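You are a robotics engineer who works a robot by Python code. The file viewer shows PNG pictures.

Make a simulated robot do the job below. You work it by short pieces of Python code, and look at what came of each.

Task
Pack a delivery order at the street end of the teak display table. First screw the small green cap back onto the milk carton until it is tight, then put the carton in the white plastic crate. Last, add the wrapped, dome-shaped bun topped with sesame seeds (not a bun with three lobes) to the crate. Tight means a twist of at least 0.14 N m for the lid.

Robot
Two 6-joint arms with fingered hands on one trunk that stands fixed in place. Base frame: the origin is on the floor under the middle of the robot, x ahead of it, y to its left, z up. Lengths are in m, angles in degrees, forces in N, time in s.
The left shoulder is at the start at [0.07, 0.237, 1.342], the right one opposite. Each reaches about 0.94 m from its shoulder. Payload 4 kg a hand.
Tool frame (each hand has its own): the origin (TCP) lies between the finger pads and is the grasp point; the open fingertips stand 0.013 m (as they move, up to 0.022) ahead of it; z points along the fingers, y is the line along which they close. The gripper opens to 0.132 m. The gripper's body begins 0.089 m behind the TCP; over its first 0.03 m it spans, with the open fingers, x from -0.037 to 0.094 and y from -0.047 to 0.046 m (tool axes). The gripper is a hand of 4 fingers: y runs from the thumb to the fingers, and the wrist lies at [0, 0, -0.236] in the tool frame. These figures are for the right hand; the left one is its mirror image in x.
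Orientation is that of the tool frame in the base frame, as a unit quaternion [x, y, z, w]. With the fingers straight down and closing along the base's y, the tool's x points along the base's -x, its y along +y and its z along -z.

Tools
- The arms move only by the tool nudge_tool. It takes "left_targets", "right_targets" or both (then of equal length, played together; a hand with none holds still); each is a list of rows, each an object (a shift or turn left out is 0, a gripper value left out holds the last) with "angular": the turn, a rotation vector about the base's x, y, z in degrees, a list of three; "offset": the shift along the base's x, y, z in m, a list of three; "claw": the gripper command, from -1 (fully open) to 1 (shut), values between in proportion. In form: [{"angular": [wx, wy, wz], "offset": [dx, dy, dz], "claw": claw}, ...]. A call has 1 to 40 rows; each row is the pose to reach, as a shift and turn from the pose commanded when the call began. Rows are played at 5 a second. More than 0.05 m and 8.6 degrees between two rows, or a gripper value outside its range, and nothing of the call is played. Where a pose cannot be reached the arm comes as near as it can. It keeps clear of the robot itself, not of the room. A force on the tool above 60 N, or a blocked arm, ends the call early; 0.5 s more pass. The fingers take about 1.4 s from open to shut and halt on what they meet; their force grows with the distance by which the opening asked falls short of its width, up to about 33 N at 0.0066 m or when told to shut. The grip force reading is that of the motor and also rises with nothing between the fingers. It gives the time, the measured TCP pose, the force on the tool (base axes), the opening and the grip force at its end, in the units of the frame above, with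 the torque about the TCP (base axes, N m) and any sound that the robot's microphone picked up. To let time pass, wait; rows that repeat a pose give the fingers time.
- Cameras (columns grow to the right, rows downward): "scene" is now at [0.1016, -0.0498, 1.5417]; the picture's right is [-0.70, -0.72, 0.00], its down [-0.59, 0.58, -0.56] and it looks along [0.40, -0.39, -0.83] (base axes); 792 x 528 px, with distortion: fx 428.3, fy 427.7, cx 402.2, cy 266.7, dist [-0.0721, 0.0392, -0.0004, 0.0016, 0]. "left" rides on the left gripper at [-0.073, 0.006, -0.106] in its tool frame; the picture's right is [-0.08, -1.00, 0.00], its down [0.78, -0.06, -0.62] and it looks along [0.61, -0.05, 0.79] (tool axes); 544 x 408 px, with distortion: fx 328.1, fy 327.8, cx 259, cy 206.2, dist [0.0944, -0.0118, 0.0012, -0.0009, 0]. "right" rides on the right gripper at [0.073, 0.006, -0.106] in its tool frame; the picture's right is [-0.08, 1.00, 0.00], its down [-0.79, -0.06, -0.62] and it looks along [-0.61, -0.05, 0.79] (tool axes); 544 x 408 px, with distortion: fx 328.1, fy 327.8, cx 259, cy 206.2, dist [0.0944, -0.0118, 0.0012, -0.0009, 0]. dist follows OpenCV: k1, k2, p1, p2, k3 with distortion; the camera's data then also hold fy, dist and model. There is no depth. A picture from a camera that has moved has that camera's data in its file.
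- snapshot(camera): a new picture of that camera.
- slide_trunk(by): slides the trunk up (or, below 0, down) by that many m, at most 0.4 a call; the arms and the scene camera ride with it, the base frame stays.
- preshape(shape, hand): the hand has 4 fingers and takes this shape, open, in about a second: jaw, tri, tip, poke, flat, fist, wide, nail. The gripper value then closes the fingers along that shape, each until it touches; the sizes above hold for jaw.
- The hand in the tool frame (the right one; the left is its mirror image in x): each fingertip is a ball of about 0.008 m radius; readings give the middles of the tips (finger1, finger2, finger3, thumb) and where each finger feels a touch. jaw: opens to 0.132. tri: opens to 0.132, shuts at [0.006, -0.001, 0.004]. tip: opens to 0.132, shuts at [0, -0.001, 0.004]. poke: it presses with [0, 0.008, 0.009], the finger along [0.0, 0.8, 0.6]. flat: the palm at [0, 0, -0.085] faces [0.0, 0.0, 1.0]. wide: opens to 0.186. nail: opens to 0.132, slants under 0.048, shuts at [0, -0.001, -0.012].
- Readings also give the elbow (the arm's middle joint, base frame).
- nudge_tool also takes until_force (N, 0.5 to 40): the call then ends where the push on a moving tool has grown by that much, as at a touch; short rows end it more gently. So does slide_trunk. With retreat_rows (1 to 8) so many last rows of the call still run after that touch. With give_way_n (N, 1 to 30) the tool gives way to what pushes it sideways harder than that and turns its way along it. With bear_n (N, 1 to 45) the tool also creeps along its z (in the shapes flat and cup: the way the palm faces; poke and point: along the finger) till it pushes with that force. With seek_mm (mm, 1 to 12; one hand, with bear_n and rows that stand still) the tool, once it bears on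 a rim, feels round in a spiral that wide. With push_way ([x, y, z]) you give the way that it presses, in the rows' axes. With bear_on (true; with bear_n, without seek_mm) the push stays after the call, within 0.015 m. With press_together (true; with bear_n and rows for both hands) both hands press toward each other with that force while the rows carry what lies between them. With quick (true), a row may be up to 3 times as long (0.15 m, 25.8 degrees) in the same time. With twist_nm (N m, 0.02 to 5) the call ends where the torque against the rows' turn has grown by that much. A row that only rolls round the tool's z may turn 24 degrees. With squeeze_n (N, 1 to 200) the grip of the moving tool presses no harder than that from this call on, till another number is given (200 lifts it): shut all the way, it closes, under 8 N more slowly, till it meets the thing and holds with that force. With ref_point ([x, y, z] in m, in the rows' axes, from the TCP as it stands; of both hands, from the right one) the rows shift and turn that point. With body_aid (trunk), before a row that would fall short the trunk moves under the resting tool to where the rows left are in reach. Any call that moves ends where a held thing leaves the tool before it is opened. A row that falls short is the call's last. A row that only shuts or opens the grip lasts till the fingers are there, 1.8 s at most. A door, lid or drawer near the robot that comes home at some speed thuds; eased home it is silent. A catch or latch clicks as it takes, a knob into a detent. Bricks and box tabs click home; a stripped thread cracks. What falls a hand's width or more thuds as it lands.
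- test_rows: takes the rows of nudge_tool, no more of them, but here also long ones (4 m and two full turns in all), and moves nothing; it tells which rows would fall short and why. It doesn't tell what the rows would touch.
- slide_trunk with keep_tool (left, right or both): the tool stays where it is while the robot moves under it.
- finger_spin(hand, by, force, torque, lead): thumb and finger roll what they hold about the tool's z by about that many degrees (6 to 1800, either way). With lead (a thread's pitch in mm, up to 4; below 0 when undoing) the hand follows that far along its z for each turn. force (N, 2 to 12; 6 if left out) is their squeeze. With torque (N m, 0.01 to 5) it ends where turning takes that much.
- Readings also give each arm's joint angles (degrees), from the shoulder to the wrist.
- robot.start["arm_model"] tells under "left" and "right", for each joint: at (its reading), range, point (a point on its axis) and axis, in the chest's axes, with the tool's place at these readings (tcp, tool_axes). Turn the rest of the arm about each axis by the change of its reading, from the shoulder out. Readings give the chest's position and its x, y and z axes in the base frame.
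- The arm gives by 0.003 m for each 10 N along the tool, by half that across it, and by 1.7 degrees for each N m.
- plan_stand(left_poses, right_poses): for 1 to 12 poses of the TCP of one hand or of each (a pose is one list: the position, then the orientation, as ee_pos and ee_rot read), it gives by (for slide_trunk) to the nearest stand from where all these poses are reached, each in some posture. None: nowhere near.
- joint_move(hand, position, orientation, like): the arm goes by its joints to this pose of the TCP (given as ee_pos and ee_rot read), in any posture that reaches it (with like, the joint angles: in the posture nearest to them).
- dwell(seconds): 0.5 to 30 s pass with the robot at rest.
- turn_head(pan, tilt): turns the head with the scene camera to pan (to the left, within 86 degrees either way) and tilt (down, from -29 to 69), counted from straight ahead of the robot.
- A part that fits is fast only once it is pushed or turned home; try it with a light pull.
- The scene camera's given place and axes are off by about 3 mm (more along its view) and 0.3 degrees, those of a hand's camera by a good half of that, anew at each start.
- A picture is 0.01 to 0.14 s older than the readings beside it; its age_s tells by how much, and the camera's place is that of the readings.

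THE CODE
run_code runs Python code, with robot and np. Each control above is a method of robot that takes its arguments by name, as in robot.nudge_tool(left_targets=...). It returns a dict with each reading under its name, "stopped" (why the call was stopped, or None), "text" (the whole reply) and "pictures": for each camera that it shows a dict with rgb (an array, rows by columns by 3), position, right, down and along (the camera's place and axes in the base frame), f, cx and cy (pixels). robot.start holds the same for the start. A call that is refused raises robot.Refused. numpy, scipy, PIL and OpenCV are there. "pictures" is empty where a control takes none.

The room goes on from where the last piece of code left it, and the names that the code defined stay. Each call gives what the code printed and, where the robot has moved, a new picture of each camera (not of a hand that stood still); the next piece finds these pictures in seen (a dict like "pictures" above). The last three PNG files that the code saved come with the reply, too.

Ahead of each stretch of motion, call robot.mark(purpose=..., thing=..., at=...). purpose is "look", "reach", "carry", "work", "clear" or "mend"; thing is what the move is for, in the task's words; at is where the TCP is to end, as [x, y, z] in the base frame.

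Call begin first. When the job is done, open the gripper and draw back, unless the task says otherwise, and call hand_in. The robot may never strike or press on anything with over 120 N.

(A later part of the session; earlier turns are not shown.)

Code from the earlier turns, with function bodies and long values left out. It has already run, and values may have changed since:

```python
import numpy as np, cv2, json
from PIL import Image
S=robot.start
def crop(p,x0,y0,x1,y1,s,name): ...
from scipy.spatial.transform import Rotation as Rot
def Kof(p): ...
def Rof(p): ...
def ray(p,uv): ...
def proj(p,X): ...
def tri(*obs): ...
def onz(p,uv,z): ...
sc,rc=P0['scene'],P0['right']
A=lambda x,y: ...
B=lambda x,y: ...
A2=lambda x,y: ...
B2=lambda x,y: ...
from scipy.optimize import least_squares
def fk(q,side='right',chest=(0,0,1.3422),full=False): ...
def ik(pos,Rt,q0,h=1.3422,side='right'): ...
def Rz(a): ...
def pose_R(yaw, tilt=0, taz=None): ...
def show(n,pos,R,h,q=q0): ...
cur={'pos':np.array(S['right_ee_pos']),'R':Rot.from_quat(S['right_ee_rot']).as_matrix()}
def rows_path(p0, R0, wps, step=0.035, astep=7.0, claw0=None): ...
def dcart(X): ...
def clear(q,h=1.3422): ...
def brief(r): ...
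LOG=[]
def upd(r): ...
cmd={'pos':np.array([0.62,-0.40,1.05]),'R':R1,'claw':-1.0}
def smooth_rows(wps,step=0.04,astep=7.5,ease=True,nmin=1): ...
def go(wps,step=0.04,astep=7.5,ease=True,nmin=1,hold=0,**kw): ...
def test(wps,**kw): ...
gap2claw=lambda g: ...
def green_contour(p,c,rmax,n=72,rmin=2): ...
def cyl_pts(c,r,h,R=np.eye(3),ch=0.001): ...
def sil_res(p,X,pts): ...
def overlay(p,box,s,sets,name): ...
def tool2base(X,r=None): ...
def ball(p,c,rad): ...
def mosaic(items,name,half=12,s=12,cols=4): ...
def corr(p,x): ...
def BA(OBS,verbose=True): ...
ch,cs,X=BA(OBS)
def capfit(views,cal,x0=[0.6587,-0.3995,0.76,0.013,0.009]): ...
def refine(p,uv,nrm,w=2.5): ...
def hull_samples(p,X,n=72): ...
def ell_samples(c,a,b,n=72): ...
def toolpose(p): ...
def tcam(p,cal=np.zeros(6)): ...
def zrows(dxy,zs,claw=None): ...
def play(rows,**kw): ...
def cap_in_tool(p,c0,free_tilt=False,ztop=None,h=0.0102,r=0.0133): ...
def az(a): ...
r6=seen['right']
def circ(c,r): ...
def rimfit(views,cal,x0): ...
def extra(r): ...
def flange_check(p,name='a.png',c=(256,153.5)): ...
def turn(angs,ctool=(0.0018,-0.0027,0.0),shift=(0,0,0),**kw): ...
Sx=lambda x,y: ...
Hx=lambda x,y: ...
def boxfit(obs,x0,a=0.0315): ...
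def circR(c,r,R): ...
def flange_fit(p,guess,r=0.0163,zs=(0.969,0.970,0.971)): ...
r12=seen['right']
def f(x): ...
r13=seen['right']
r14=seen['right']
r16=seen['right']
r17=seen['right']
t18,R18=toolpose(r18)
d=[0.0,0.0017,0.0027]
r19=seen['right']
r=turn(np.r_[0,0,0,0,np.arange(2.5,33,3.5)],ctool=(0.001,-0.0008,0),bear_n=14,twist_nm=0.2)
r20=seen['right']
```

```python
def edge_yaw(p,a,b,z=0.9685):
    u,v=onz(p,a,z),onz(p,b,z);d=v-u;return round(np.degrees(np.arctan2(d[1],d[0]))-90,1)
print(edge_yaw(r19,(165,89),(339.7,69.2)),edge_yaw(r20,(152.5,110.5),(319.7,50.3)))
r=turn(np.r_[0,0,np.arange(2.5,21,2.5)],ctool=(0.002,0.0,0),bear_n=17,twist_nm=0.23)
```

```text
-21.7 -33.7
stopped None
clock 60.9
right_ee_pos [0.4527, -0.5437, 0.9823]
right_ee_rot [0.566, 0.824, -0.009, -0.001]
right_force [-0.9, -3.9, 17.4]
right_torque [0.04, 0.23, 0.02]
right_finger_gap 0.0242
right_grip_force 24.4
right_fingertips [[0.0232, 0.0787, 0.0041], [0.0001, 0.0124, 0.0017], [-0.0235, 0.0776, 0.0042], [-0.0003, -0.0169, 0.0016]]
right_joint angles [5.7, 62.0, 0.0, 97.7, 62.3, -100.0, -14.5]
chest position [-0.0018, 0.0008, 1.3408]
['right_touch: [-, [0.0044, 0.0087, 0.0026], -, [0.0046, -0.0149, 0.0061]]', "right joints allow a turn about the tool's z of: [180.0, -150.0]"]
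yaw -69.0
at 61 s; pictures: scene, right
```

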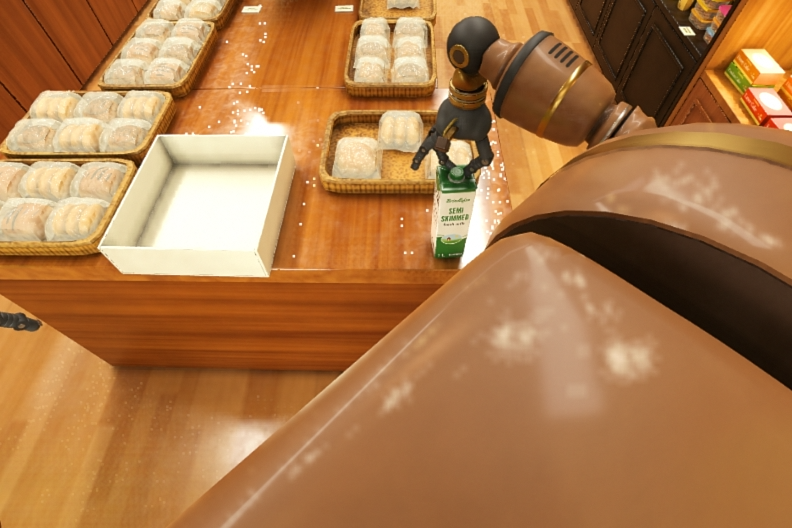

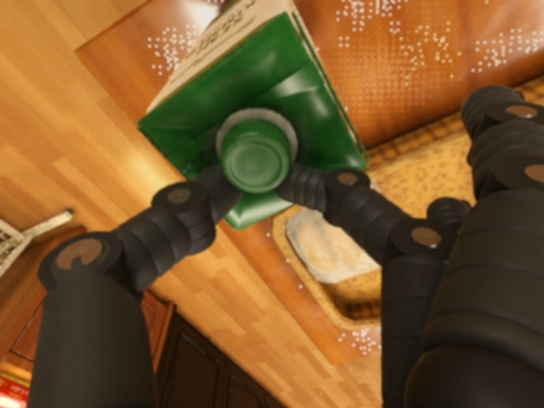

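```python
for i,l in enumerate(LOG):
    ks=[k for k in l if k not in S and k not in('right_touch','left_touch','right_mean force','left_mean force')]
    print(i,ks,[x for x in l['text'].split('\n') if not x.startswith(('left','right','clock','trunk','chest','head'))])
r21=seen['right'];t21,R21=toolpose(r21);print(t21)
print('yaw',edge_yaw(r21,(138,124),(289,11)))
y21,F21=flange_fit(r21,onz(r21,(257,143),0.971))
qn=cur['q']
for h in (1.3422,1.28,1.22):
  for T in (25,35,45):
    qa=show(f'T{T} pick',[0.455,-0.54,0.925],pose_R(-38,T),h,qn)
    show(f'T{T} lift',[0.50,-0.48,1.06],pose_R(-32,T),h,qa)
    show(f'T{T} over',[0.70,-0.25,1.06],pose_R(-5,T),h,[30,10,0,80,0,-90,-80])
    show(f'T{T} place',[0.87,-0.11,0.93],pose_R(10,T),h,[50,0,0,40,0,-60,-80])
```

```text
0 [] []
1 [] []
2 ["right joints allow a turn about the tool's z of"] []
3 ["right joints allow a turn about the tool's z of"] []
4 ["right joints allow a turn about the tool's z of", 'stopped in row 11 (right hand)'] ["stopped in row 11 (right hand): the force on the tool changed by as much as was asked; the commanded pose now lies on the row's line, as far along as the tool got"]
5 ["right joints allow a turn about the tool's z of"] []
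6 ["right joints allow a turn about the tool's z of"] []
7 ["right joints allow a turn about the tool's z of"] []
8 ["right joints allow a turn about the tool's z of", 'stopped in row 8 (right hand)'] ["stopped in row 8 (right hand): the force on the tool changed by as much as was asked; the commanded pose now lies on the row's line, as far along as the tool got"]
9 ["right joints allow a turn about the tool's z of"] []
10 ["right joints allow a turn about the tool's z of"] []
11 ["right joints allow a turn about the tool's z of"] []
12 ["right joints allow a turn about the tool's z of"] []
13 ["right joints allow a turn about the tool's z of"] []
14 ["right joints allow a turn about the tool's z of", 'stopped in row 12 (right hand)'] ['stopped in row 12 (right hand): the torque grew by the amount asked; the commanded pose is now the measured one']
15 ["right joints allow a turn about the tool's z of"] []
16 ["right joints allow a turn about the tool's z of"] []
17 ['right_still pressing with', "right joints allow a turn about the tool's z of"] []
18 ["right joints allow a turn about the tool's z of", 'stopped in row 4 (right hand)'] ['stopped in row 4 (right hand): the torque grew by the amount asked; the commanded pose is now the measured one']
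19 ["right joints allow a turn about the tool's z of"] []
20 ["right joints allow a turn about the tool's z of"] []
21 ["right joints allow a turn about the tool's z of", 'stopped in row 13 (right hand)'] ['stopped in row 13 (right hand): the torque grew by the amount asked; the commanded pose is now the measured one']
22 ["right joints allow a turn about the tool's z of"] []
[ 0.4529928  -0.54342477  0.98343193]
yaw -39.4
free [ 0.4491 -0.5336  0.9713] tcp [ 0.453  -0.5434  0.9834]
0.969 [ 0.4494 -0.5348  0.0166] tool [0.0095 0.     0.0143]
0.97 [ 0.4493 -0.5343  0.0165] tool [0.0101 0.0001 0.0133]
0.971 [ 0.4492 -0.5337  0.0163] tool [0.0106 0.0001 0.0123]
T25 pick h 1.3422 [-20.6  71.1   0.  112.7  41.5 -66.7 -22.9] 0.0 elbow [ 0.058 -0.576  1.223] wrist [ 0.376 -0.478  1.139]
T25 lift h 1.3422 [  3.5  64.8   0.  120.8  48.1 -92.7 -32.8] 0.0 elbow [ 0.11  -0.561  1.192] wrist [ 0.415 -0.427  1.274]
T25 over h 1.3422 [  38.4    0.7    0.    91.    -1.5 -104.5  -86. ] 0.0 elbow [ 0.317 -0.241  1.081] wrist [ 0.601 -0.241  1.274]
T25 place h 1.3422 [ 67.2  -8.5   0.   10.2  -2.5 -44.  -91.8] 0.18 elbow [ 0.409 -0.184  1.234] wrist [ 0.732 -0.133  1.131]
T35 pick h 1.3422 [-27.1  71.8   0.  116.9  25.9 -62.3 -11.5] 0.0 elbow [ 0.046 -0.577  1.229] wrist [ 0.348 -0.457  1.119]
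T35 lift h 1.3422 [ -6.8  73.4   0.  126.8  40.3 -80.8 -21.5] 0.0 elbow [ 0.088 -0.58   1.237] wrist [ 0.385 -0.408  1.254]
T35 over h 1.3422 [ 31.9   0.3   0.   98.8  -2.6 -95.8 -86.1] 0.0 elbow [ 0.286 -0.238  1.055] wrist [ 0.565 -0.238  1.254]
T35 place h 1.3422 [ 66.3  -8.4   0.   10.2  -2.1 -40.  -92.3] 0.038 elbow [ 0.407 -0.184  1.229] wrist [ 0.728 -0.134  1.12 ]
T45 pick h 1.3422 [-30.1  65.9   0.  119.1   8.2 -61.9  -6.2] 0.0 elbow [ 0.023 -0.564  1.2  ] wrist [ 0.323 -0.437  1.092]
T45 lift h 1.3422 [-16.3  79.1   0.  131.   26.6 -73.8  -8.9] 0.0 elbow [ 0.081 -0.589  1.269] wrist [ 0.358 -0.392  1.227]
T45 over h 1.3422 [ 25.3  -0.2   0.  104.5  -3.7 -85.  -86.2] 0.0 elbow [ 0.251 -0.235  1.032] wrist [ 0.534 -0.235  1.227]
T45 place h 1.3422 [ 52.4  -8.5   0.   33.5  -2.1 -41.3 -94.4] 0.0 elbow [ 0.37  -0.184  1.151] wrist [ 0.706 -0.139  1.098]
T25 pick h 1.28 [-23.7  90.    0.  116.8  52.8 -64.8 -12. ] 0.068 elbow [ 0.098 -0.595  1.268] wrist [ 0.39  -0.469  1.14 ]
T25 lift h 1.28 [-13.4 111.2   0.  121.9  74.6 -58.9 -13.7] 0.0 elbow [ 0.13  -0.571  1.399] wrist [ 0.415 -0.427  1.274]
T25 over h 1.28 [  44.6    0.7    0.    92.1   -1.5 -111.8  -86.3] 0.0 elbow [ 0.344 -0.241  1.047] wrist [ 0.601 -0.241  1.274]
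T25 place h 1.28 [ 73.   -8.7   0.   10.2  -1.8 -53.5 -91.6] 0.098 elbow [ 0.418 -0.182  1.207] wrist [ 0.749 -0.131  1.136]
T35 pick h 1.28 [-29.1  90.    0.  122.2  34.9 -65.9   1.6] 0.093 elbow [ 0.097 -0.595  1.265] wrist [ 0.364 -0.439  1.117]
T35 lift h 1.28 [ -4.8  90.    0.  128.5  53.2 -76.3 -14. ] 0.008 elbow [ 0.101 -0.595  1.278] wrist [ 0.387 -0.407  1.254]
T35 over h 1.28 [  38.2    0.3    0.   100.5   -2.6 -103.7  -86.5] 0.0 elbow [ 0.316 -0.238  1.018] wrist [ 0.565 -0.238  1.254]
T35 place h 1.28 [ 62.1  -8.8   0.   29.7  -2.5 -57.1 -92.8] 0.0 elbow [ 0.397 -0.182  1.142] wrist [ 0.737 -0.134  1.124]
T45 pick h 1.28 [-36.2  90.    0.  125.6  15.9 -67.2  14.7] 0.077 elbow [ 0.095 -0.595  1.262] wrist [ 0.334 -0.422  1.087]
T45 lift h 1.28 [-10.1  90.    0.  133.5  37.9 -77.2  -4.8] 0.045 elbow [ 0.1   -0.595  1.275] wrist [ 0.365 -0.383  1.228]
T45 over h 1.28 [ 31.6  -0.2   0.  107.   -3.7 -93.7 -86.7] 0.0 elbow [ 0.284 -0.235  0.991] wrist [ 0.533 -0.236  1.227]
T45 place h 1.28 [ 51.2  -9.1   0.   46.1  -2.5 -52.7 -94.6] 0.0 elbow [ 0.365 -0.18   1.083] wrist [ 0.705 -0.139  1.098]
T25 pick h 1.22 [-13.3  90.    0.  118.3  59.8 -77.2 -16.4] 0.141 elbow [ 0.1   -0.595  1.213] wrist [ 0.407 -0.461  1.141]
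T25 lift h 1.22 [ -5.  113.8   0.  121.2  83.5 -63.3 -19.2] 0.0 elbow [ 0.113 -0.565  1.362] wrist [ 0.415 -0.427  1.275]
T25 over h 1.22 [  49.2    0.6    0.    94.4   -1.9 -115.   -86.6] 0.069 elbow [ 0.361 -0.24   1.01 ] wrist [ 0.589 -0.24   1.266]
T25 place h 1.22 [ 78.3  -8.8   0.   10.2  -1.2 -61.  -91.5] 0.052 elbow [ 0.423 -0.182  1.179] wrist [ 0.76  -0.129  1.14 ]
T35 pick h 1.22 [-18.2  90.    0.  124.7  43.8 -78.2  -4.5] 0.181 elbow [ 0.099 -0.595  1.211] wrist [ 0.383 -0.426  1.117]
T35 lift h 1.22 [  6.   90.    0.  128.4  60.8 -83.3 -18.8] 0.006 elbow [ 0.101 -0.595  1.224] wrist [ 0.386 -0.407  1.254]
T35 over h 1.22 [  45.1    0.3    0.   100.4   -2.7 -110.6  -86.9] 0.0 elbow [ 0.346 -0.238  0.989] wrist [ 0.565 -0.238  1.253]
T35 place h 1.22 [ 62.8  -9.2   0.   38.5  -2.6 -66.5 -92.9] 0.0 elbow [ 0.399 -0.179  1.086] wrist [ 0.736 -0.133  1.125]
T45 pick h 1.22 [-25.6  90.    0.  129.6  25.5 -79.5   7.6] 0.185 elbow [ 0.098 -0.595  1.207] wrist [ 0.353 -0.401  1.085]
T45 lift h 1.22 [  1.7  90.    0.  133.8  47.4 -84.  -11. ] 0.059 elbow [ 0.101 -0.595  1.221] wrist [ 0.369 -0.381  1.229]
T45 over h 1.22 [  38.7   -0.2    0.   107.6   -3.8 -101.4  -87.2] 0.0 elbow [ 0.318 -0.235  0.96 ] wrist [ 0.534 -0.236  1.227]
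T45 place h 1.22 [ 53.   -9.5   0.   52.8  -2.7 -61.2 -94.4] 0.0 elbow [ 0.371 -0.177  1.033] wrist [ 0.705 -0.139  1.098]
at 61 s; pictures: none, as the robot has not moved
```

```python
robot.mark(purpose='clear',thing='small green cap',at=[0.455,-0.54,1.008])
cmd['pos']=t21+[0,0,-0.004];cmd['R']=pose_R(-69)
rows=[{'offset':[0.0012,-0.003,0.003]},{'offset':[0.002,-0.005,0.0055],'claw':gap2claw(0.028)},{'offset':[0.002,-0.004,0.009],'claw':gap2claw(0.042)},
{'offset':[0.002,-0.001,0.016],'angular':[0,0,5],'claw':gap2claw(0.06)},{'offset':[0.002,0.002,0.023],'angular':[0,0,13],'claw':gap2claw(0.08)},{'offset':[0.002,0.003,0.027],'angular':[0,0,21],'claw':gap2claw(0.10)},{'offset':[0.002,0.003,0.028],'angular':[0,0,27],'claw':gap2claw(0.12)},{'offset':[0.002,0.003,0.028],'angular':[0,0,30],'claw':-1.0}]
r=play(rows);extra(r)
robot.mark(purpose='reach',thing='milk carton',at=[0.455,-0.54,0.918])
r=upd(robot.preshape(shape='jaw',hand='right'));brief(r)
```

```text
stopped None
clock 63.0
right_ee_pos [0.4569, -0.5402, 1.0035]
right_ee_rot [0.333, 0.943, -0.008, 0.002]
right_force [-0.1, -0.2, 0.0]
right_torque [0.02, 0.0, 0.0]
right_finger_gap 0.1064
right_grip_force 0.0
right_fingertips [[0.0233, 0.098, -0.0085], [-0.0002, 0.0645, 0.006], [-0.0219, 0.1009, -0.0108], [0.0007, -0.0658, 0.0049]]
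right_joint angles [6.5, 64.0, 0.0, 99.7, 64.4, -100.8, -42.3]
chest position [0.0009, 0.0004, 1.3421]
["right joints allow a turn about the tool's z of: [210.0, -130.0]"]
stopped None
clock 64.1
right_ee_pos [0.4571, -0.5406, 1.0032]
right_ee_rot [0.334, 0.943, -0.009, 0.003]
right_force [0.7, 0.0, -0.7]
right_torque [0.01, -0.03, 0.0]
right_finger_gap 0.1321
right_grip_force 0.1
right_fingertips [[0.0228, 0.0747, 0.0047], [0.0, 0.0739, 0.0056], [-0.0224, 0.0711, 0.0081], [0.0003, -0.0763, 0.0041]]
right_joint angles [6.1, 64.4, 0.0, 99.8, 64.7, -100.4, -42.0]
chest position [0.0012, 0.0003, 1.3421]
at 64 s; pictures: scene, right
```

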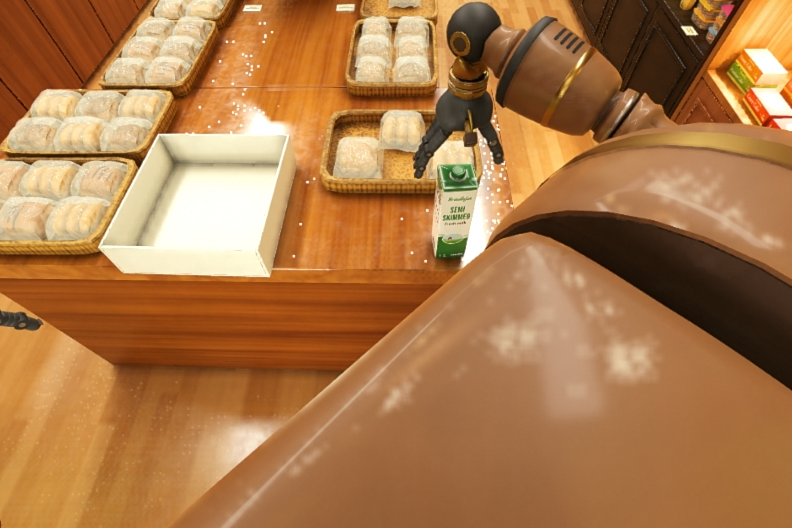

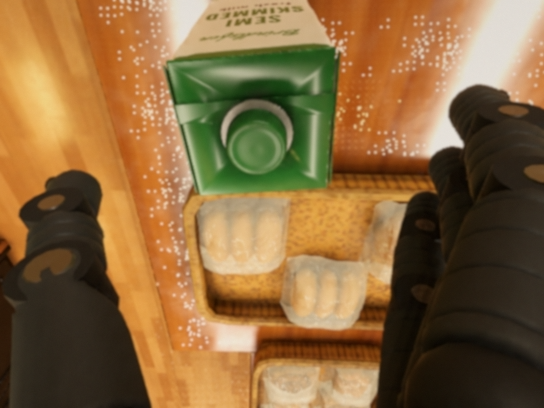

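```python
r22=seen['right'];s22=seen['scene'];t22,R22=toolpose(r22)
y22,F22=flange_fit(r22,onz(r22,(257,131),0.971))
overlay(r22,(200,80,315,190),9,[(F22,(255,0,0)),(hull_samples(r22,cyl_pts(y22+[0,0,.0138],.0133,.0102))[0],(255,255,0))],'a.png')
print(edge_yaw(r22,(167,61),(336,47)),edge_yaw(r22,(199,194),(328,187)))
print([onz(r22,u,0.9685) for u in ((167,61),(336,47),(199,194),(328,187))])
crop(s22,310,95,500,275,6,'b.png')
```

```text
free [ 0.4528 -0.5367  0.971 ] tcp [ 0.4581 -0.5402  1.0028]
0.969 [ 0.4535 -0.5374  0.0165] tool [ 0.0058 -0.0003  0.0338]
0.97 [ 0.4532 -0.5371  0.0164] tool [ 0.0062 -0.0002  0.0327]
0.971 [ 0.4528 -0.5367  0.0163] tool [ 0.0067 -0.0002  0.0317]
-39.0 -39.3
[array([ 0.4067, -0.5417,  0.9685]), array([ 0.4485, -0.4901,  0.9685]), array([ 0.4576, -0.5836,  0.9685]), array([ 0.5005, -0.5312,  0.9685])]
at 64 s; pictures: a.png, b.png
```

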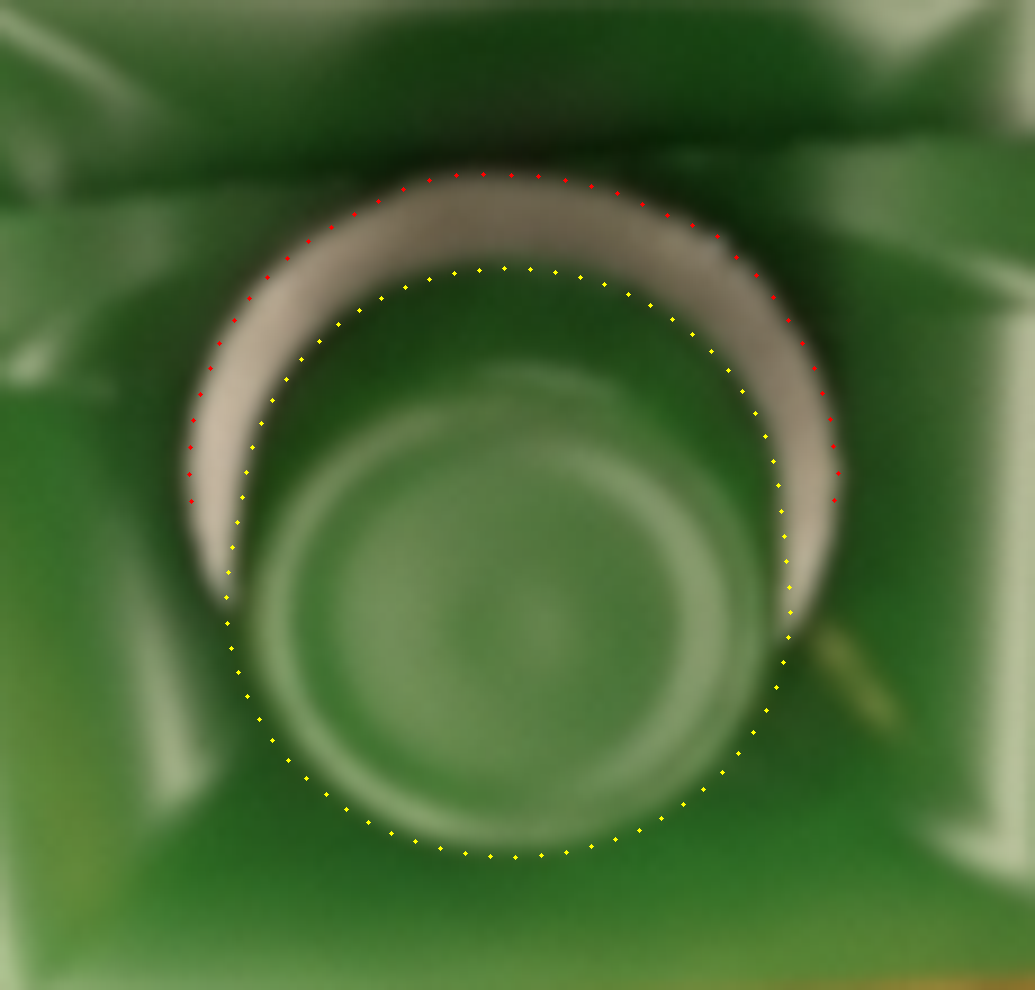

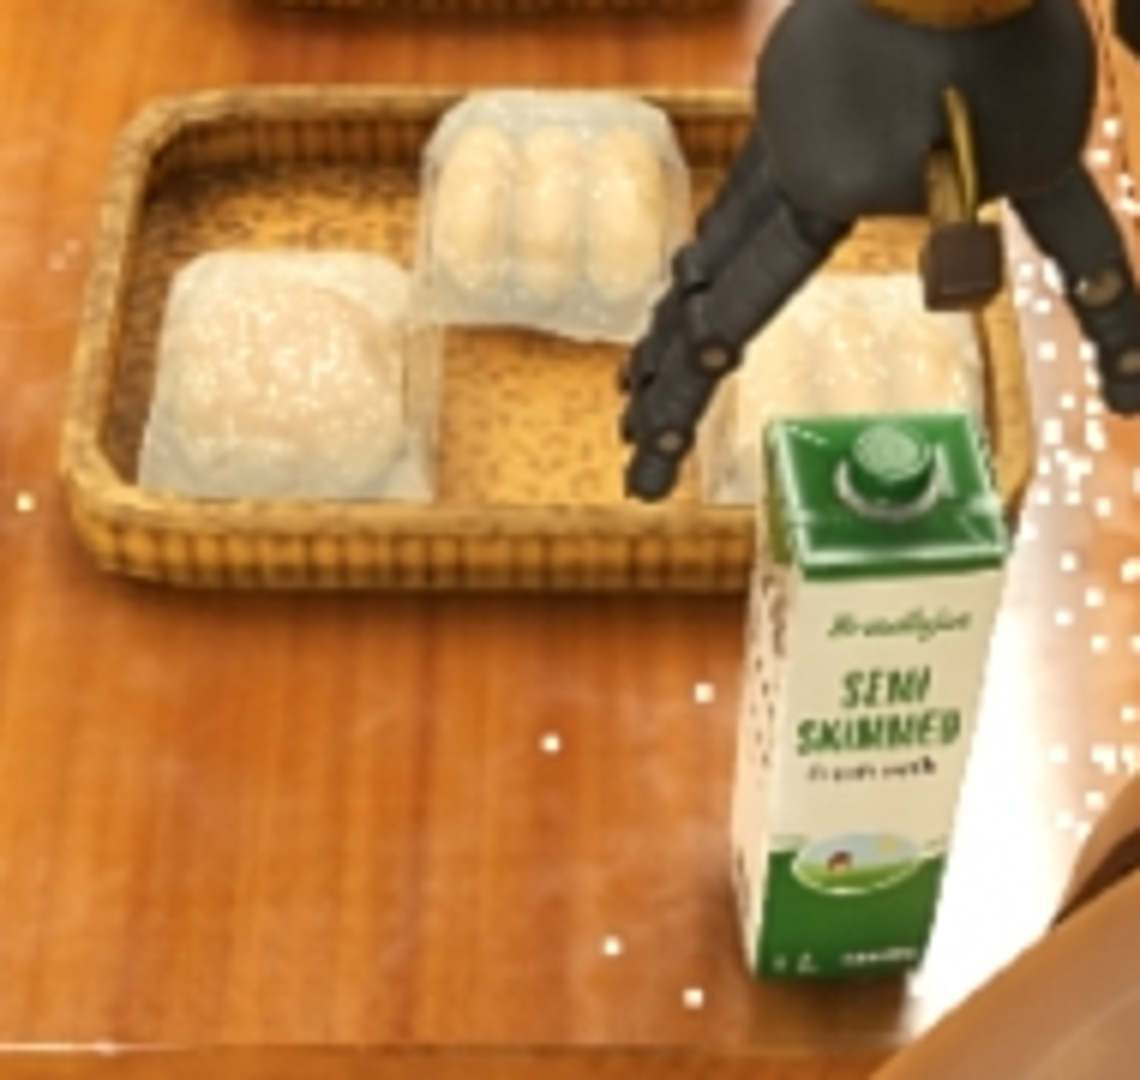

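```python
CART=np.array([0.4522,-0.5375]);CYAW=-39.2
cmd['pos'],cmd['R'],cmd['claw']=t22.copy(),R22.copy(),-1.0
T=50
wps=[([0.4525,-0.537,0.918],pose_R(-39.2,T),gap2claw(0.10))]
def sim(wps,h=1.3422,q=None,**kw):
    rows,end=smooth_rows(wps,**kw);q=cur['q'] if q is None else q
    for w in rows:
        p=cmd['pos']+w['offset'];R=Rot.from_rotvec(np.radians(w['angular'])).as_matrix()@cmd['R'];q,e=ik(p,R,q,h);print(p.round(3),q,e,fk(q,'right',(0,0,h),True)[2][3].round(2))
    return q
qq=sim(wps);test(wps)
sv=dict(cmd);cmd['pos'],cmd['R']=np.array(wps[0][0]),wps[0][1]
NR=np.array([0.6667,-0.190]);E_=np.array([0.7164,0.6977]);N_=np.array([0.6966,-0.7174])
cr=lambda e,n:NR+e*E_+n*N_
print(cr(0.26,0.072))
w2=[([0.456,-0.535,0.95],pose_R(-39,T)),([0.58,-0.41,1.03],pose_R(-25,T)),([0.72,-0.25,1.06],pose_R(-6,T)),([*cr(0.26,0.072),1.065],pose_R(12,T))]
sim(w2,q=qq);cmd.update(sv)
```

```text
[ 0.458 -0.54   0.996] [  1.7  67.1   0.  102.8  63.9 -94.2 -39.4] 0.0 [ 0.1  -0.57  1.2 ]
[ 0.457 -0.539  0.984] [ -7.9  73.9   0.  108.2  62.1 -81.6 -32.4] 0.0 [ 0.09 -0.58  1.24]
[ 0.456 -0.539  0.972] [-18.6  82.2   0.  112.7  57.5 -68.4 -22. ] 0.0 [ 0.08 -0.59  1.29]
[ 0.455 -0.539  0.96 ] [-28.9  90.    0.  116.3  47.6 -58.3  -7.4] 0.004 [ 0.1  -0.6   1.33]
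[ 0.454 -0.538  0.948] [-29.7  82.6   0.  118.7  32.9 -61.   -3.9] 0.0 [ 0.07 -0.59  1.29]
[ 0.454 -0.538  0.936] [-29.2  72.    0.  119.9  18.4 -63.9  -5.3] 0.0 [ 0.04 -0.58  1.23]
[ 0.453 -0.537  0.923] [-29.3  61.9   0.  119.6   4.2 -63.6  -7.1] 0.0 [ 0.01 -0.55  1.18]
[ 0.452 -0.537  0.918] [-29.5  57.6   0.  119.   -2.1 -62.5  -7.8] 0.0 [ 0.   -0.54  1.16]
8 right hand would fall short: row 4, 5 (row 4: the arm can't take that pose from this posture; short by 0.009 m and 6.0 degrees; another posture of the arm reaches the last pose; with body_aid the robot looks for a place from which the rows are in reach)
right fingertips at the last pose, as now bent (base frame): [[0.49, -0.47, 0.897], [0.501, -0.48, 0.915], [0.513, -0.493, 0.931], [0.406, -0.597, 0.916]]
[ 0.9031192 -0.0602508]
[ 0.454 -0.536  0.941] [-31.1  64.8   0.  121.8   0.9 -64.5  -2.5] 0.0 [ 0.02 -0.56  1.2 ]
[ 0.464 -0.528  0.967] [-32.4  73.3   0.  124.5   4.7 -64.8   2.5] 0.0 [ 0.04 -0.58  1.24]
[ 0.485 -0.508  0.988] [-25.   67.2   0.  125.8   7.7 -67.4  -8.9] 0.0 [ 0.04 -0.57  1.2 ]
[ 0.514 -0.479  1.004] [-14.4  53.9   0.  125.8   8.3 -72.7 -26.3] 0.0 [ 0.05 -0.53  1.13]
[ 0.545 -0.447  1.018] [ -5.1  40.7   0.  124.6   6.  -77.6 -41.3] 0.0 [ 0.08 -0.47  1.07]
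[ 0.574 -0.416  1.028] [  1.8  30.3   0.  122.6   2.9 -80.5 -52.4] 0.0 [ 0.11 -0.42  1.03]
[ 0.6   -0.388  1.036] [  6.8  23.    0.  120.3   0.8 -81.4 -60.5] 0.0 [ 0.14 -0.38  1.02]
[ 0.625 -0.36   1.044] [ 11.1  16.5   0.  117.6  -1.1 -81.7 -67.6] 0.0 [ 0.17 -0.34  1.01]
[ 0.65 -0.33  1.05] [ 15.1  10.7   0.  114.4  -2.8 -81.3 -73.6] 0.0 [ 0.19 -0.3   1.01]
[ 0.676 -0.3    1.055] [ 18.8   5.6   0.  110.5  -4.3 -80.3 -78.7] 0.0 [ 0.21 -0.27  1.01]
[ 0.702 -0.271  1.059] [ 22.4   1.4   0.  105.9  -5.3 -78.8 -82.8] 0.0 [ 0.24 -0.25  1.02]
[ 0.728 -0.242  1.06 ] [ 25.9  -2.    0.  100.6  -6.  -76.7 -86.1] 0.0 [ 0.25 -0.22  1.03]
[ 0.754 -0.213  1.062] [ 29.6  -5.    0.   94.6  -6.9 -74.2 -88.2] 0.0 [ 0.27 -0.21  1.05]
[ 0.781 -0.185  1.063] [ 33.5  -7.3   0.   87.8  -7.3 -71.3 -89.8] 0.0 [ 0.29 -0.19  1.06]
[ 0.808 -0.156  1.064] [ 37.8  -9.2   0.   80.1  -7.3 -68.1 -91. ] 0.0 [ 0.31 -0.18  1.08]
[ 0.835 -0.128  1.064] [ 42.7 -10.5   0.   71.2  -7.  -64.2 -91.8] 0.0 [ 0.33 -0.17  1.1 ]
[ 0.863 -0.1    1.065] [ 48.4 -11.5   0.   60.5  -6.1 -59.4 -92.4] 0.0 [ 0.35 -0.17  1.13]
[ 0.891 -0.073  1.065] [ 55.8 -12.2   0.   46.5  -4.8 -52.8 -92.7] 0.0 [ 0.38 -0.16  1.17]
[ 0.903 -0.06   1.065] [ 60.3 -12.4   0.   37.9  -4.  -48.7 -92.8] 0.0 [ 0.39 -0.16  1.2 ]
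at 64 s; pictures: scene
```

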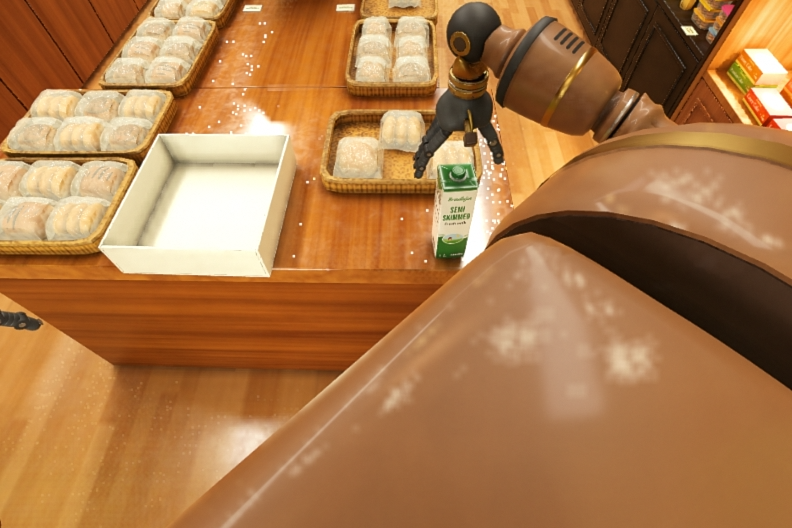

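```python
wps=[([0.462,-0.5445,0.945],pose_R(-39.2,9),gap2claw(0.12)),([0.463,-0.5455,0.922],pose_R(-39.2,28),gap2claw(0.11)),([0.4525,-0.537,0.918],pose_R(-39.2,T),gap2claw(0.095))]
qq=sim(wps,step=0.025,astep=6.5);test(wps,step=0.025,astep=6.5)
```

```text
[ 0.459 -0.541  0.986] [  4.   63.6   0.   99.9  62.2 -97.  -42.2] 0.0 [ 0.11 -0.56  1.19]
[ 0.461 -0.544  0.96 ] [  0.   63.    0.  100.7  58.7 -91.1 -41.5] 0.0 [ 0.1  -0.56  1.18]
[ 0.462 -0.545  0.944] [ -3.9  63.4   0.  102.3  55.7 -85.4 -39.6] 0.0 [ 0.09 -0.56  1.18]
[ 0.463 -0.545  0.933] [ -9.7  65.5   0.  106.1  50.7 -77.9 -34.5] 0.0 [ 0.08 -0.56  1.19]
[ 0.463 -0.545  0.926] [-14.9  66.7   0.  109.4  43.8 -71.9 -28.7] 0.0 [ 0.06 -0.57  1.2 ]
[ 0.463 -0.545  0.922] [-19.3  67.2   0.  112.3  35.4 -67.5 -22.5] 0.0 [ 0.05 -0.57  1.2 ]
[ 0.462 -0.544  0.92 ] [-23.1  66.5   0.  114.9  25.6 -64.9 -16.5] 0.0 [ 0.04 -0.57  1.2 ]
[ 0.459 -0.542  0.919] [-26.2  64.    0.  117.1  14.6 -63.7 -11.8] 0.0 [ 0.03 -0.56  1.19]
[ 0.455 -0.539  0.918] [-28.6  59.9   0.  118.6   3.1 -63.   -8.7] 0.0 [ 0.01 -0.55  1.17]
[ 0.452 -0.537  0.918] [-29.5  57.6   0.  119.   -2.1 -62.5  -7.8] 0.0 [ 0.   -0.54  1.16]
10 every row is in reach
right fingertips at the last pose, as now bent (base frame): [[0.49, -0.47, 0.897], [0.501, -0.48, 0.915], [0.513, -0.493, 0.931], [0.406, -0.597, 0.916]]
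at 64 s; pictures: scene
```

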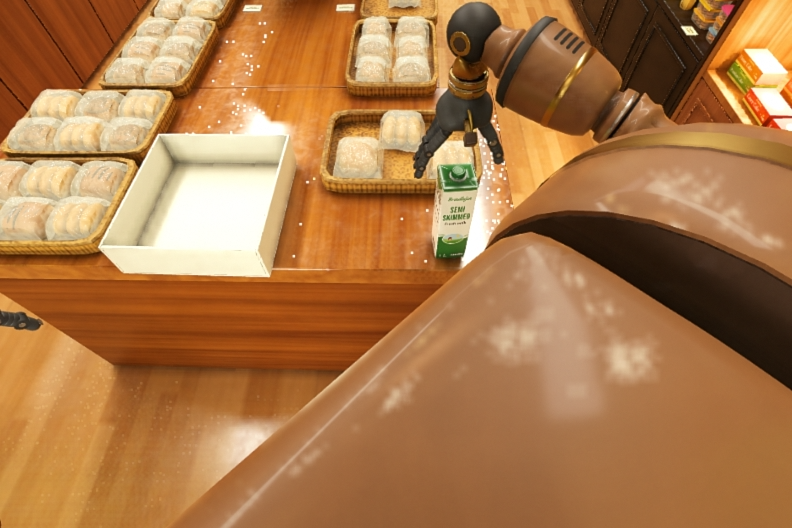

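```python
wps=[([0.461,-0.544,0.952],pose_R(-39.2,9),-1.0),([0.462,-0.5447,0.932],pose_R(-39.2,28),-1.0),([0.4525,-0.537,0.927],pose_R(-39.2,T),gap2claw(0.105))]
qq=sim(wps,step=0.025,astep=6.5)
rows,_=smooth_rows(wps,step=0.025,astep=6.5);tt=robot.test_rows(right_targets=rows)['text'];print(tt)
if tt.startswith('every'): r=go(wps,step=0.025,astep=6.5);extra(r)
```

```text
[ 0.459 -0.541  0.987] [  3.7  63.9   0.  100.2  62.4 -96.6 -42. ] 0.0 [ 0.11 -0.56  1.19]
[ 0.46  -0.543  0.962] [ -0.8  64.    0.  101.4  59.2 -90.1 -40.7] 0.0 [ 0.1  -0.56  1.18]
[ 0.461 -0.544  0.949] [ -5.6  65.6   0.  104.   56.2 -83.5 -37.6] 0.0 [ 0.09 -0.56  1.19]
[ 0.462 -0.544  0.94 ] [-11.4  68.1   0.  107.7  51.3 -76.1 -32. ] 0.0 [ 0.07 -0.57  1.21]
[ 0.462 -0.545  0.935] [-16.7  70.    0.  111.   44.6 -70.3 -25.7] 0.0 [ 0.06 -0.57  1.22]
[ 0.462 -0.545  0.932] [-21.1  70.8   0.  113.8  36.1 -66.3 -19. ] 0.0 [ 0.06 -0.58  1.22]
[ 0.461 -0.544  0.929] [-24.8  70.1   0.  116.3  26.2 -64.2 -13. ] 0.0 [ 0.05 -0.57  1.22]
[ 0.458 -0.541  0.928] [-27.5  67.3   0.  118.3  15.3 -63.7  -8.7] 0.0 [ 0.03 -0.57  1.21]
[ 0.454 -0.538  0.927] [-29.5  62.8   0.  119.8   4.1 -63.6  -6.3] 0.0 [ 0.02 -0.56  1.18]
[ 0.452 -0.537  0.927] [-30.3  60.4   0.  120.2  -1.  -63.4  -5.6] 0.0 [ 0.01 -0.55  1.17]
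every row is in reach
right fingertips at the last pose, as now bent (base frame): [[0.49, -0.47, 0.906], [0.501, -0.48, 0.924], [0.513, -0.493, 0.94], [0.406, -0.597, 0.925]]
stopped None
clock 66.8
right_ee_pos [0.4516, -0.5355, 0.9267]
right_ee_rot [0.3, 0.856, -0.137, 0.398]
right_force [0.2, 0.5, -0.1]
right_torque [-0.01, 0.02, -0.07]
right_finger_gap 0.1067
right_grip_force 11.0
right_fingertips [[0.0231, 0.0592, 0.0052], [-0.0001, 0.0589, 0.0065], [-0.0232, 0.0583, 0.0054], [-0.0001, -0.0577, 0.0056]]
right_joint angles [-31.5, 62.4, 0.0, 120.8, -0.6, -63.0, -3.9]
chest position [0.0011, 0.0004, 1.3421]
["right joints allow a turn about the tool's z of: [170.0, -160.0]"]
at 67 s; pictures: scene, right
```

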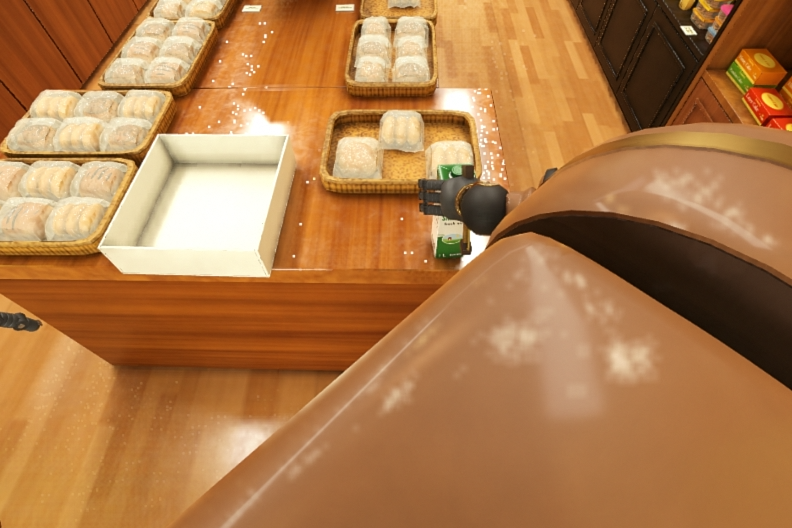

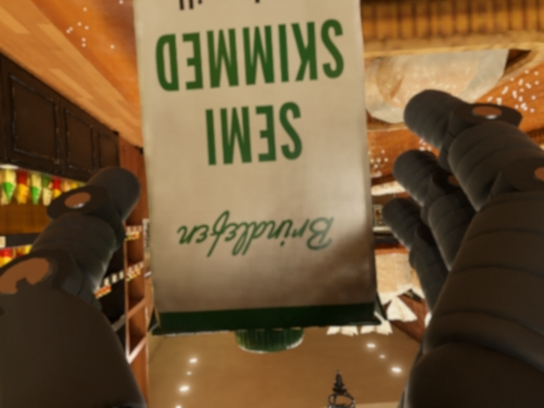

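```python
s23=seen['scene']
r=play([{'claw':gap2claw(0.085)},{'claw':1.0},{'claw':1.0},{'claw':1.0}],squeeze_n=30);extra(r)
```

```text
stopped None
clock 69.5
right_ee_pos [0.452, -0.5353, 0.9268]
right_ee_rot [0.3, 0.856, -0.137, 0.398]
right_force [2.3, 1.2, 0.6]
right_torque [0.07, -0.07, 0.02]
right_finger_gap 0.0612
right_grip_force 30.1
right_fingertips [[0.0223, 0.0383, 0.0053], [-0.0001, 0.038, 0.0045], [-0.0232, 0.0382, 0.0052], [0.0011, -0.0414, 0.0031]]
right_joint angles [-31.5, 62.5, 0.0, 120.8, -0.6, -63.0, -3.7]
chest position [0.0013, 0.0005, 1.3421]
['right_mean force: [0.42, 0.41, 0.08]', 'right_touch: [[0.0221, 0.0329, 0.0048], [0.0006, 0.0331, 0.0056], [-0.0233, 0.032, 0.0052], [-0.0006, -0.0354, 0.002]]', "right joints allow a turn about the tool's z of: [170.0, -160.0]"]
at 70 s; pictures: scene, right
```

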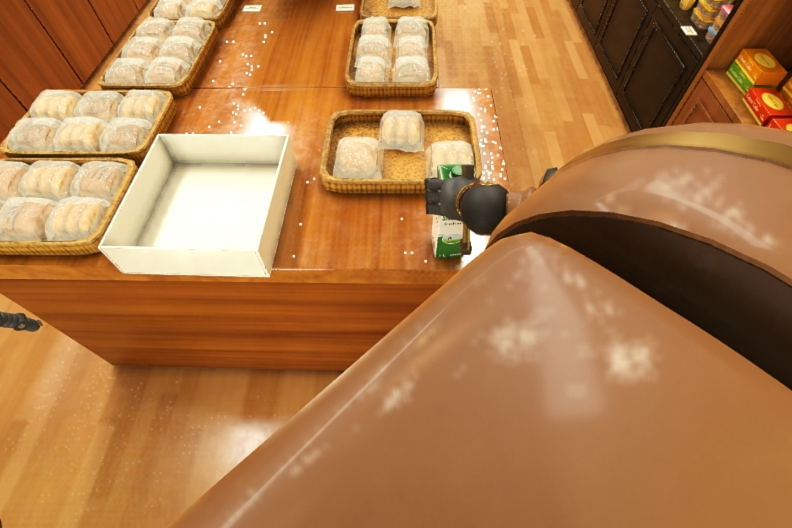

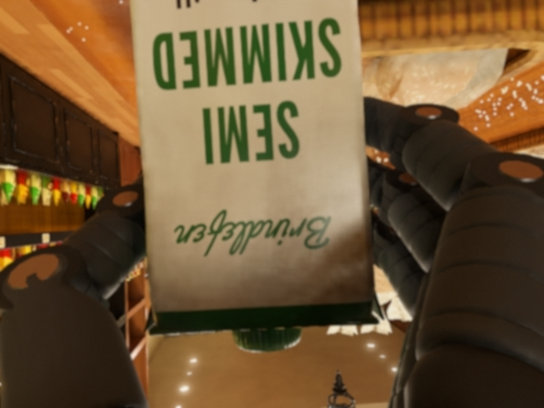

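```python
r24=seen['right']
robot.mark(purpose='carry',thing='milk carton',at=[0.903,-0.06,0.93])
cmd['pos']=np.array([0.4525,-0.537,0.927])
r=go([([0.456,-0.535,0.952],pose_R(-39.2,T))],step=0.012,nmin=3,hold=1);extra(r)
```

```text
stopped None
clock 71.7
right_ee_pos [0.4543, -0.5343, 0.9522]
right_ee_rot [0.3, 0.857, -0.137, 0.397]
right_force [0.5, 0.2, -10.8]
right_torque [0.01, 0.0, -0.02]
right_finger_gap 0.0612
right_grip_force 30.1
right_fingertips [[0.0223, 0.0383, 0.0053], [-0.0001, 0.038, 0.0045], [-0.0232, 0.0382, 0.0052], [0.0011, -0.0414, 0.0031]]
right_joint angles [-33.9, 71.5, 0.0, 124.1, 2.6, -65.2, 3.8]
chest position [0.0009, -0.001, 1.3417]
['right_touch: [[0.0239, 0.0339, 0.0048], [0.0003, 0.0322, 0.0047], [-0.0218, 0.0314, 0.0056], [0.0002, -0.0346, 0.0036]]', "right joints allow a turn about the tool's z of: [170.0, -170.0]"]
at 72 s; pictures: scene, right
```

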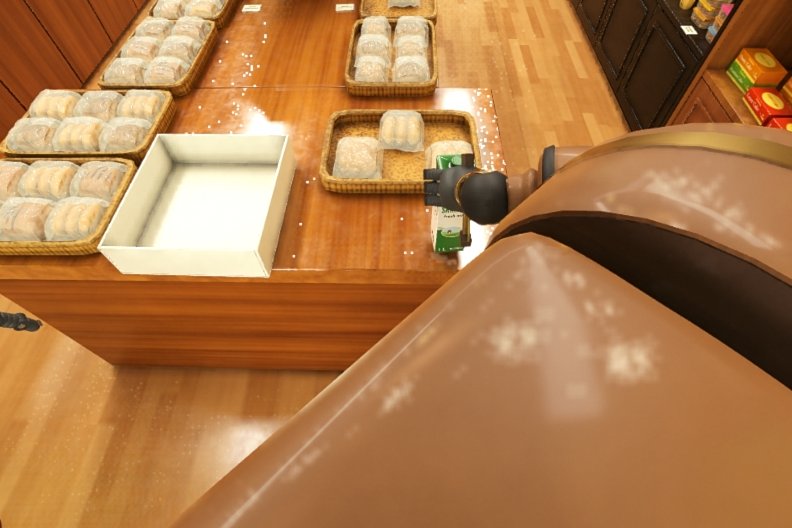

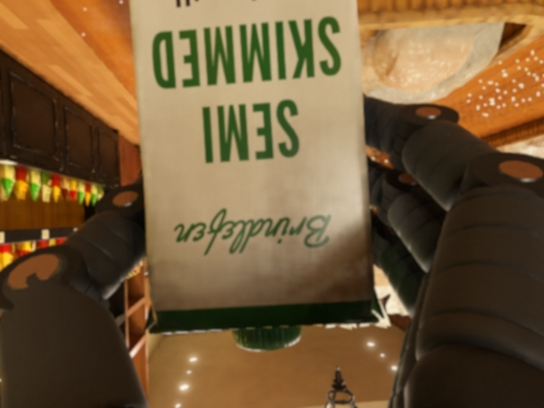

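```python
w2=[([0.49,-0.503,0.99],pose_R(-36,T)),([0.58,-0.41,1.04],pose_R(-25,T)),([0.72,-0.25,1.07],pose_R(-6,T)),([*cr(0.26,0.072),1.068],pose_R(12,T))]
rows,_=smooth_rows(w2,step=0.036);tt=robot.test_rows(right_targets=rows)['text'];print(len(rows),tt)
if tt.startswith('every'): r=go(w2,step=0.036);extra(r)
```

```text
20 every row is in reach
right fingertips at the last pose, as now bent (base frame): [[0.883, -0.024, 1.047], [0.898, -0.021, 1.065], [0.912, -0.018, 1.083], [0.913, -0.098, 1.067]]
stopped None
clock 76.9
right_ee_pos [0.902, -0.0598, 1.0674]
right_ee_rot [-0.097, 0.903, 0.044, 0.417]
right_force [0.4, 0.6, -10.6]
right_torque [0.02, -0.01, 0.02]
right_finger_gap 0.0605
right_grip_force 30.3
right_fingertips [[0.0223, 0.0383, 0.0053], [-0.0002, 0.0373, 0.0054], [-0.0227, 0.0374, 0.0052], [0.0011, -0.0414, 0.0031]]
right_joint angles [59.8, -12.6, 0.0, 39.9, -4.1, -50.7, -93.1]
chest position [0.0034, 0.0005, 1.3423]
['right_touch: [[0.0231, 0.0317, 0.0053], [0.0008, 0.0314, 0.005], [-0.0225, 0.032, 0.0054], [0.0004, -0.0354, 0.0032]]', "right joints allow a turn about the tool's z of: [260.0, -80.0]"]
at 77 s; pictures: scene, right
```

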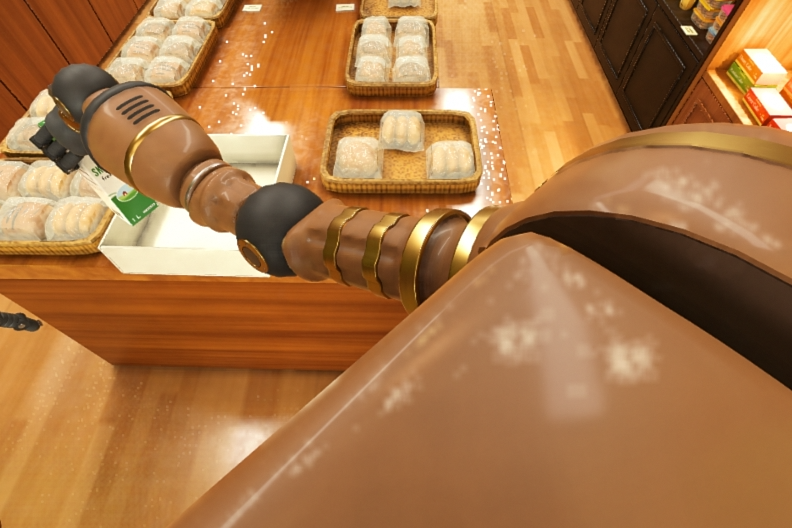

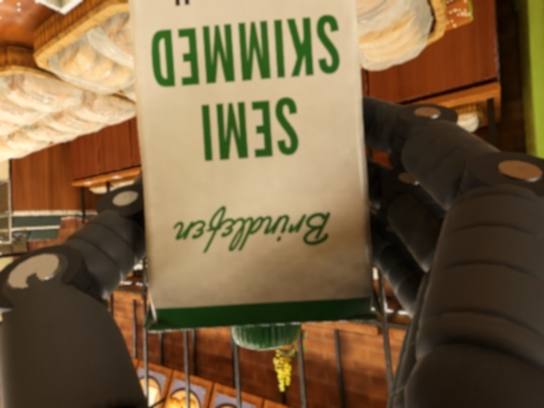

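```python
s25=seen['scene'];s25c=corr(s25,cs)
def boxpts(c,yaw,hw,z): return np.array([[*(np.array(c)+(Rz(yaw)@[a*hw,b*hw,0])[:2]),z] for a,b in ((1,1),(1,-1),(-1,-1),(-1,1))])
def poly(P,n=12): return np.concatenate([np.linspace(P[i],P[(i+1)%len(P)],n) for i in range(len(P))])
rim=np.array([[*cr(e,n),0.85] for e,n in ((0,0),(0.34,0),(0.34,0.36),(0,0.36))])
overlay(s25,(60,110,310,290),4,[(proj(s25c,poly(boxpts(cur['pos'][:2],12,0.033,0.889))),(255,0,0)),(proj(s25c,poly(boxpts(cur['pos'][:2],12,0.033,0.85))),(0,0,255)),(proj(s25c,poly(rim,30)),(0,200,255))],'a.png')
crop(s25,312,100,432,205,9,'b.png')
im=[Image.fromarray(p['rgb']).crop(b).resize(((b[2]-b[0])*4,(b[3]-b[1])*4),Image.BICUBIC) for p,b in ((r6,(0,110,160,250)),(r14,(260,215,420,355)),(rc,(140,170,300,310)),(r12,(110,215,270,355)))]
W=Image.new('RGB',(1280,1120))
for i,m in enumerate(im): W.paste(m,((i%2)*640,(i//2)*560))
W.save('c.png')
```

```text
at 77 s; pictures: a.png, b.png, c.png
```

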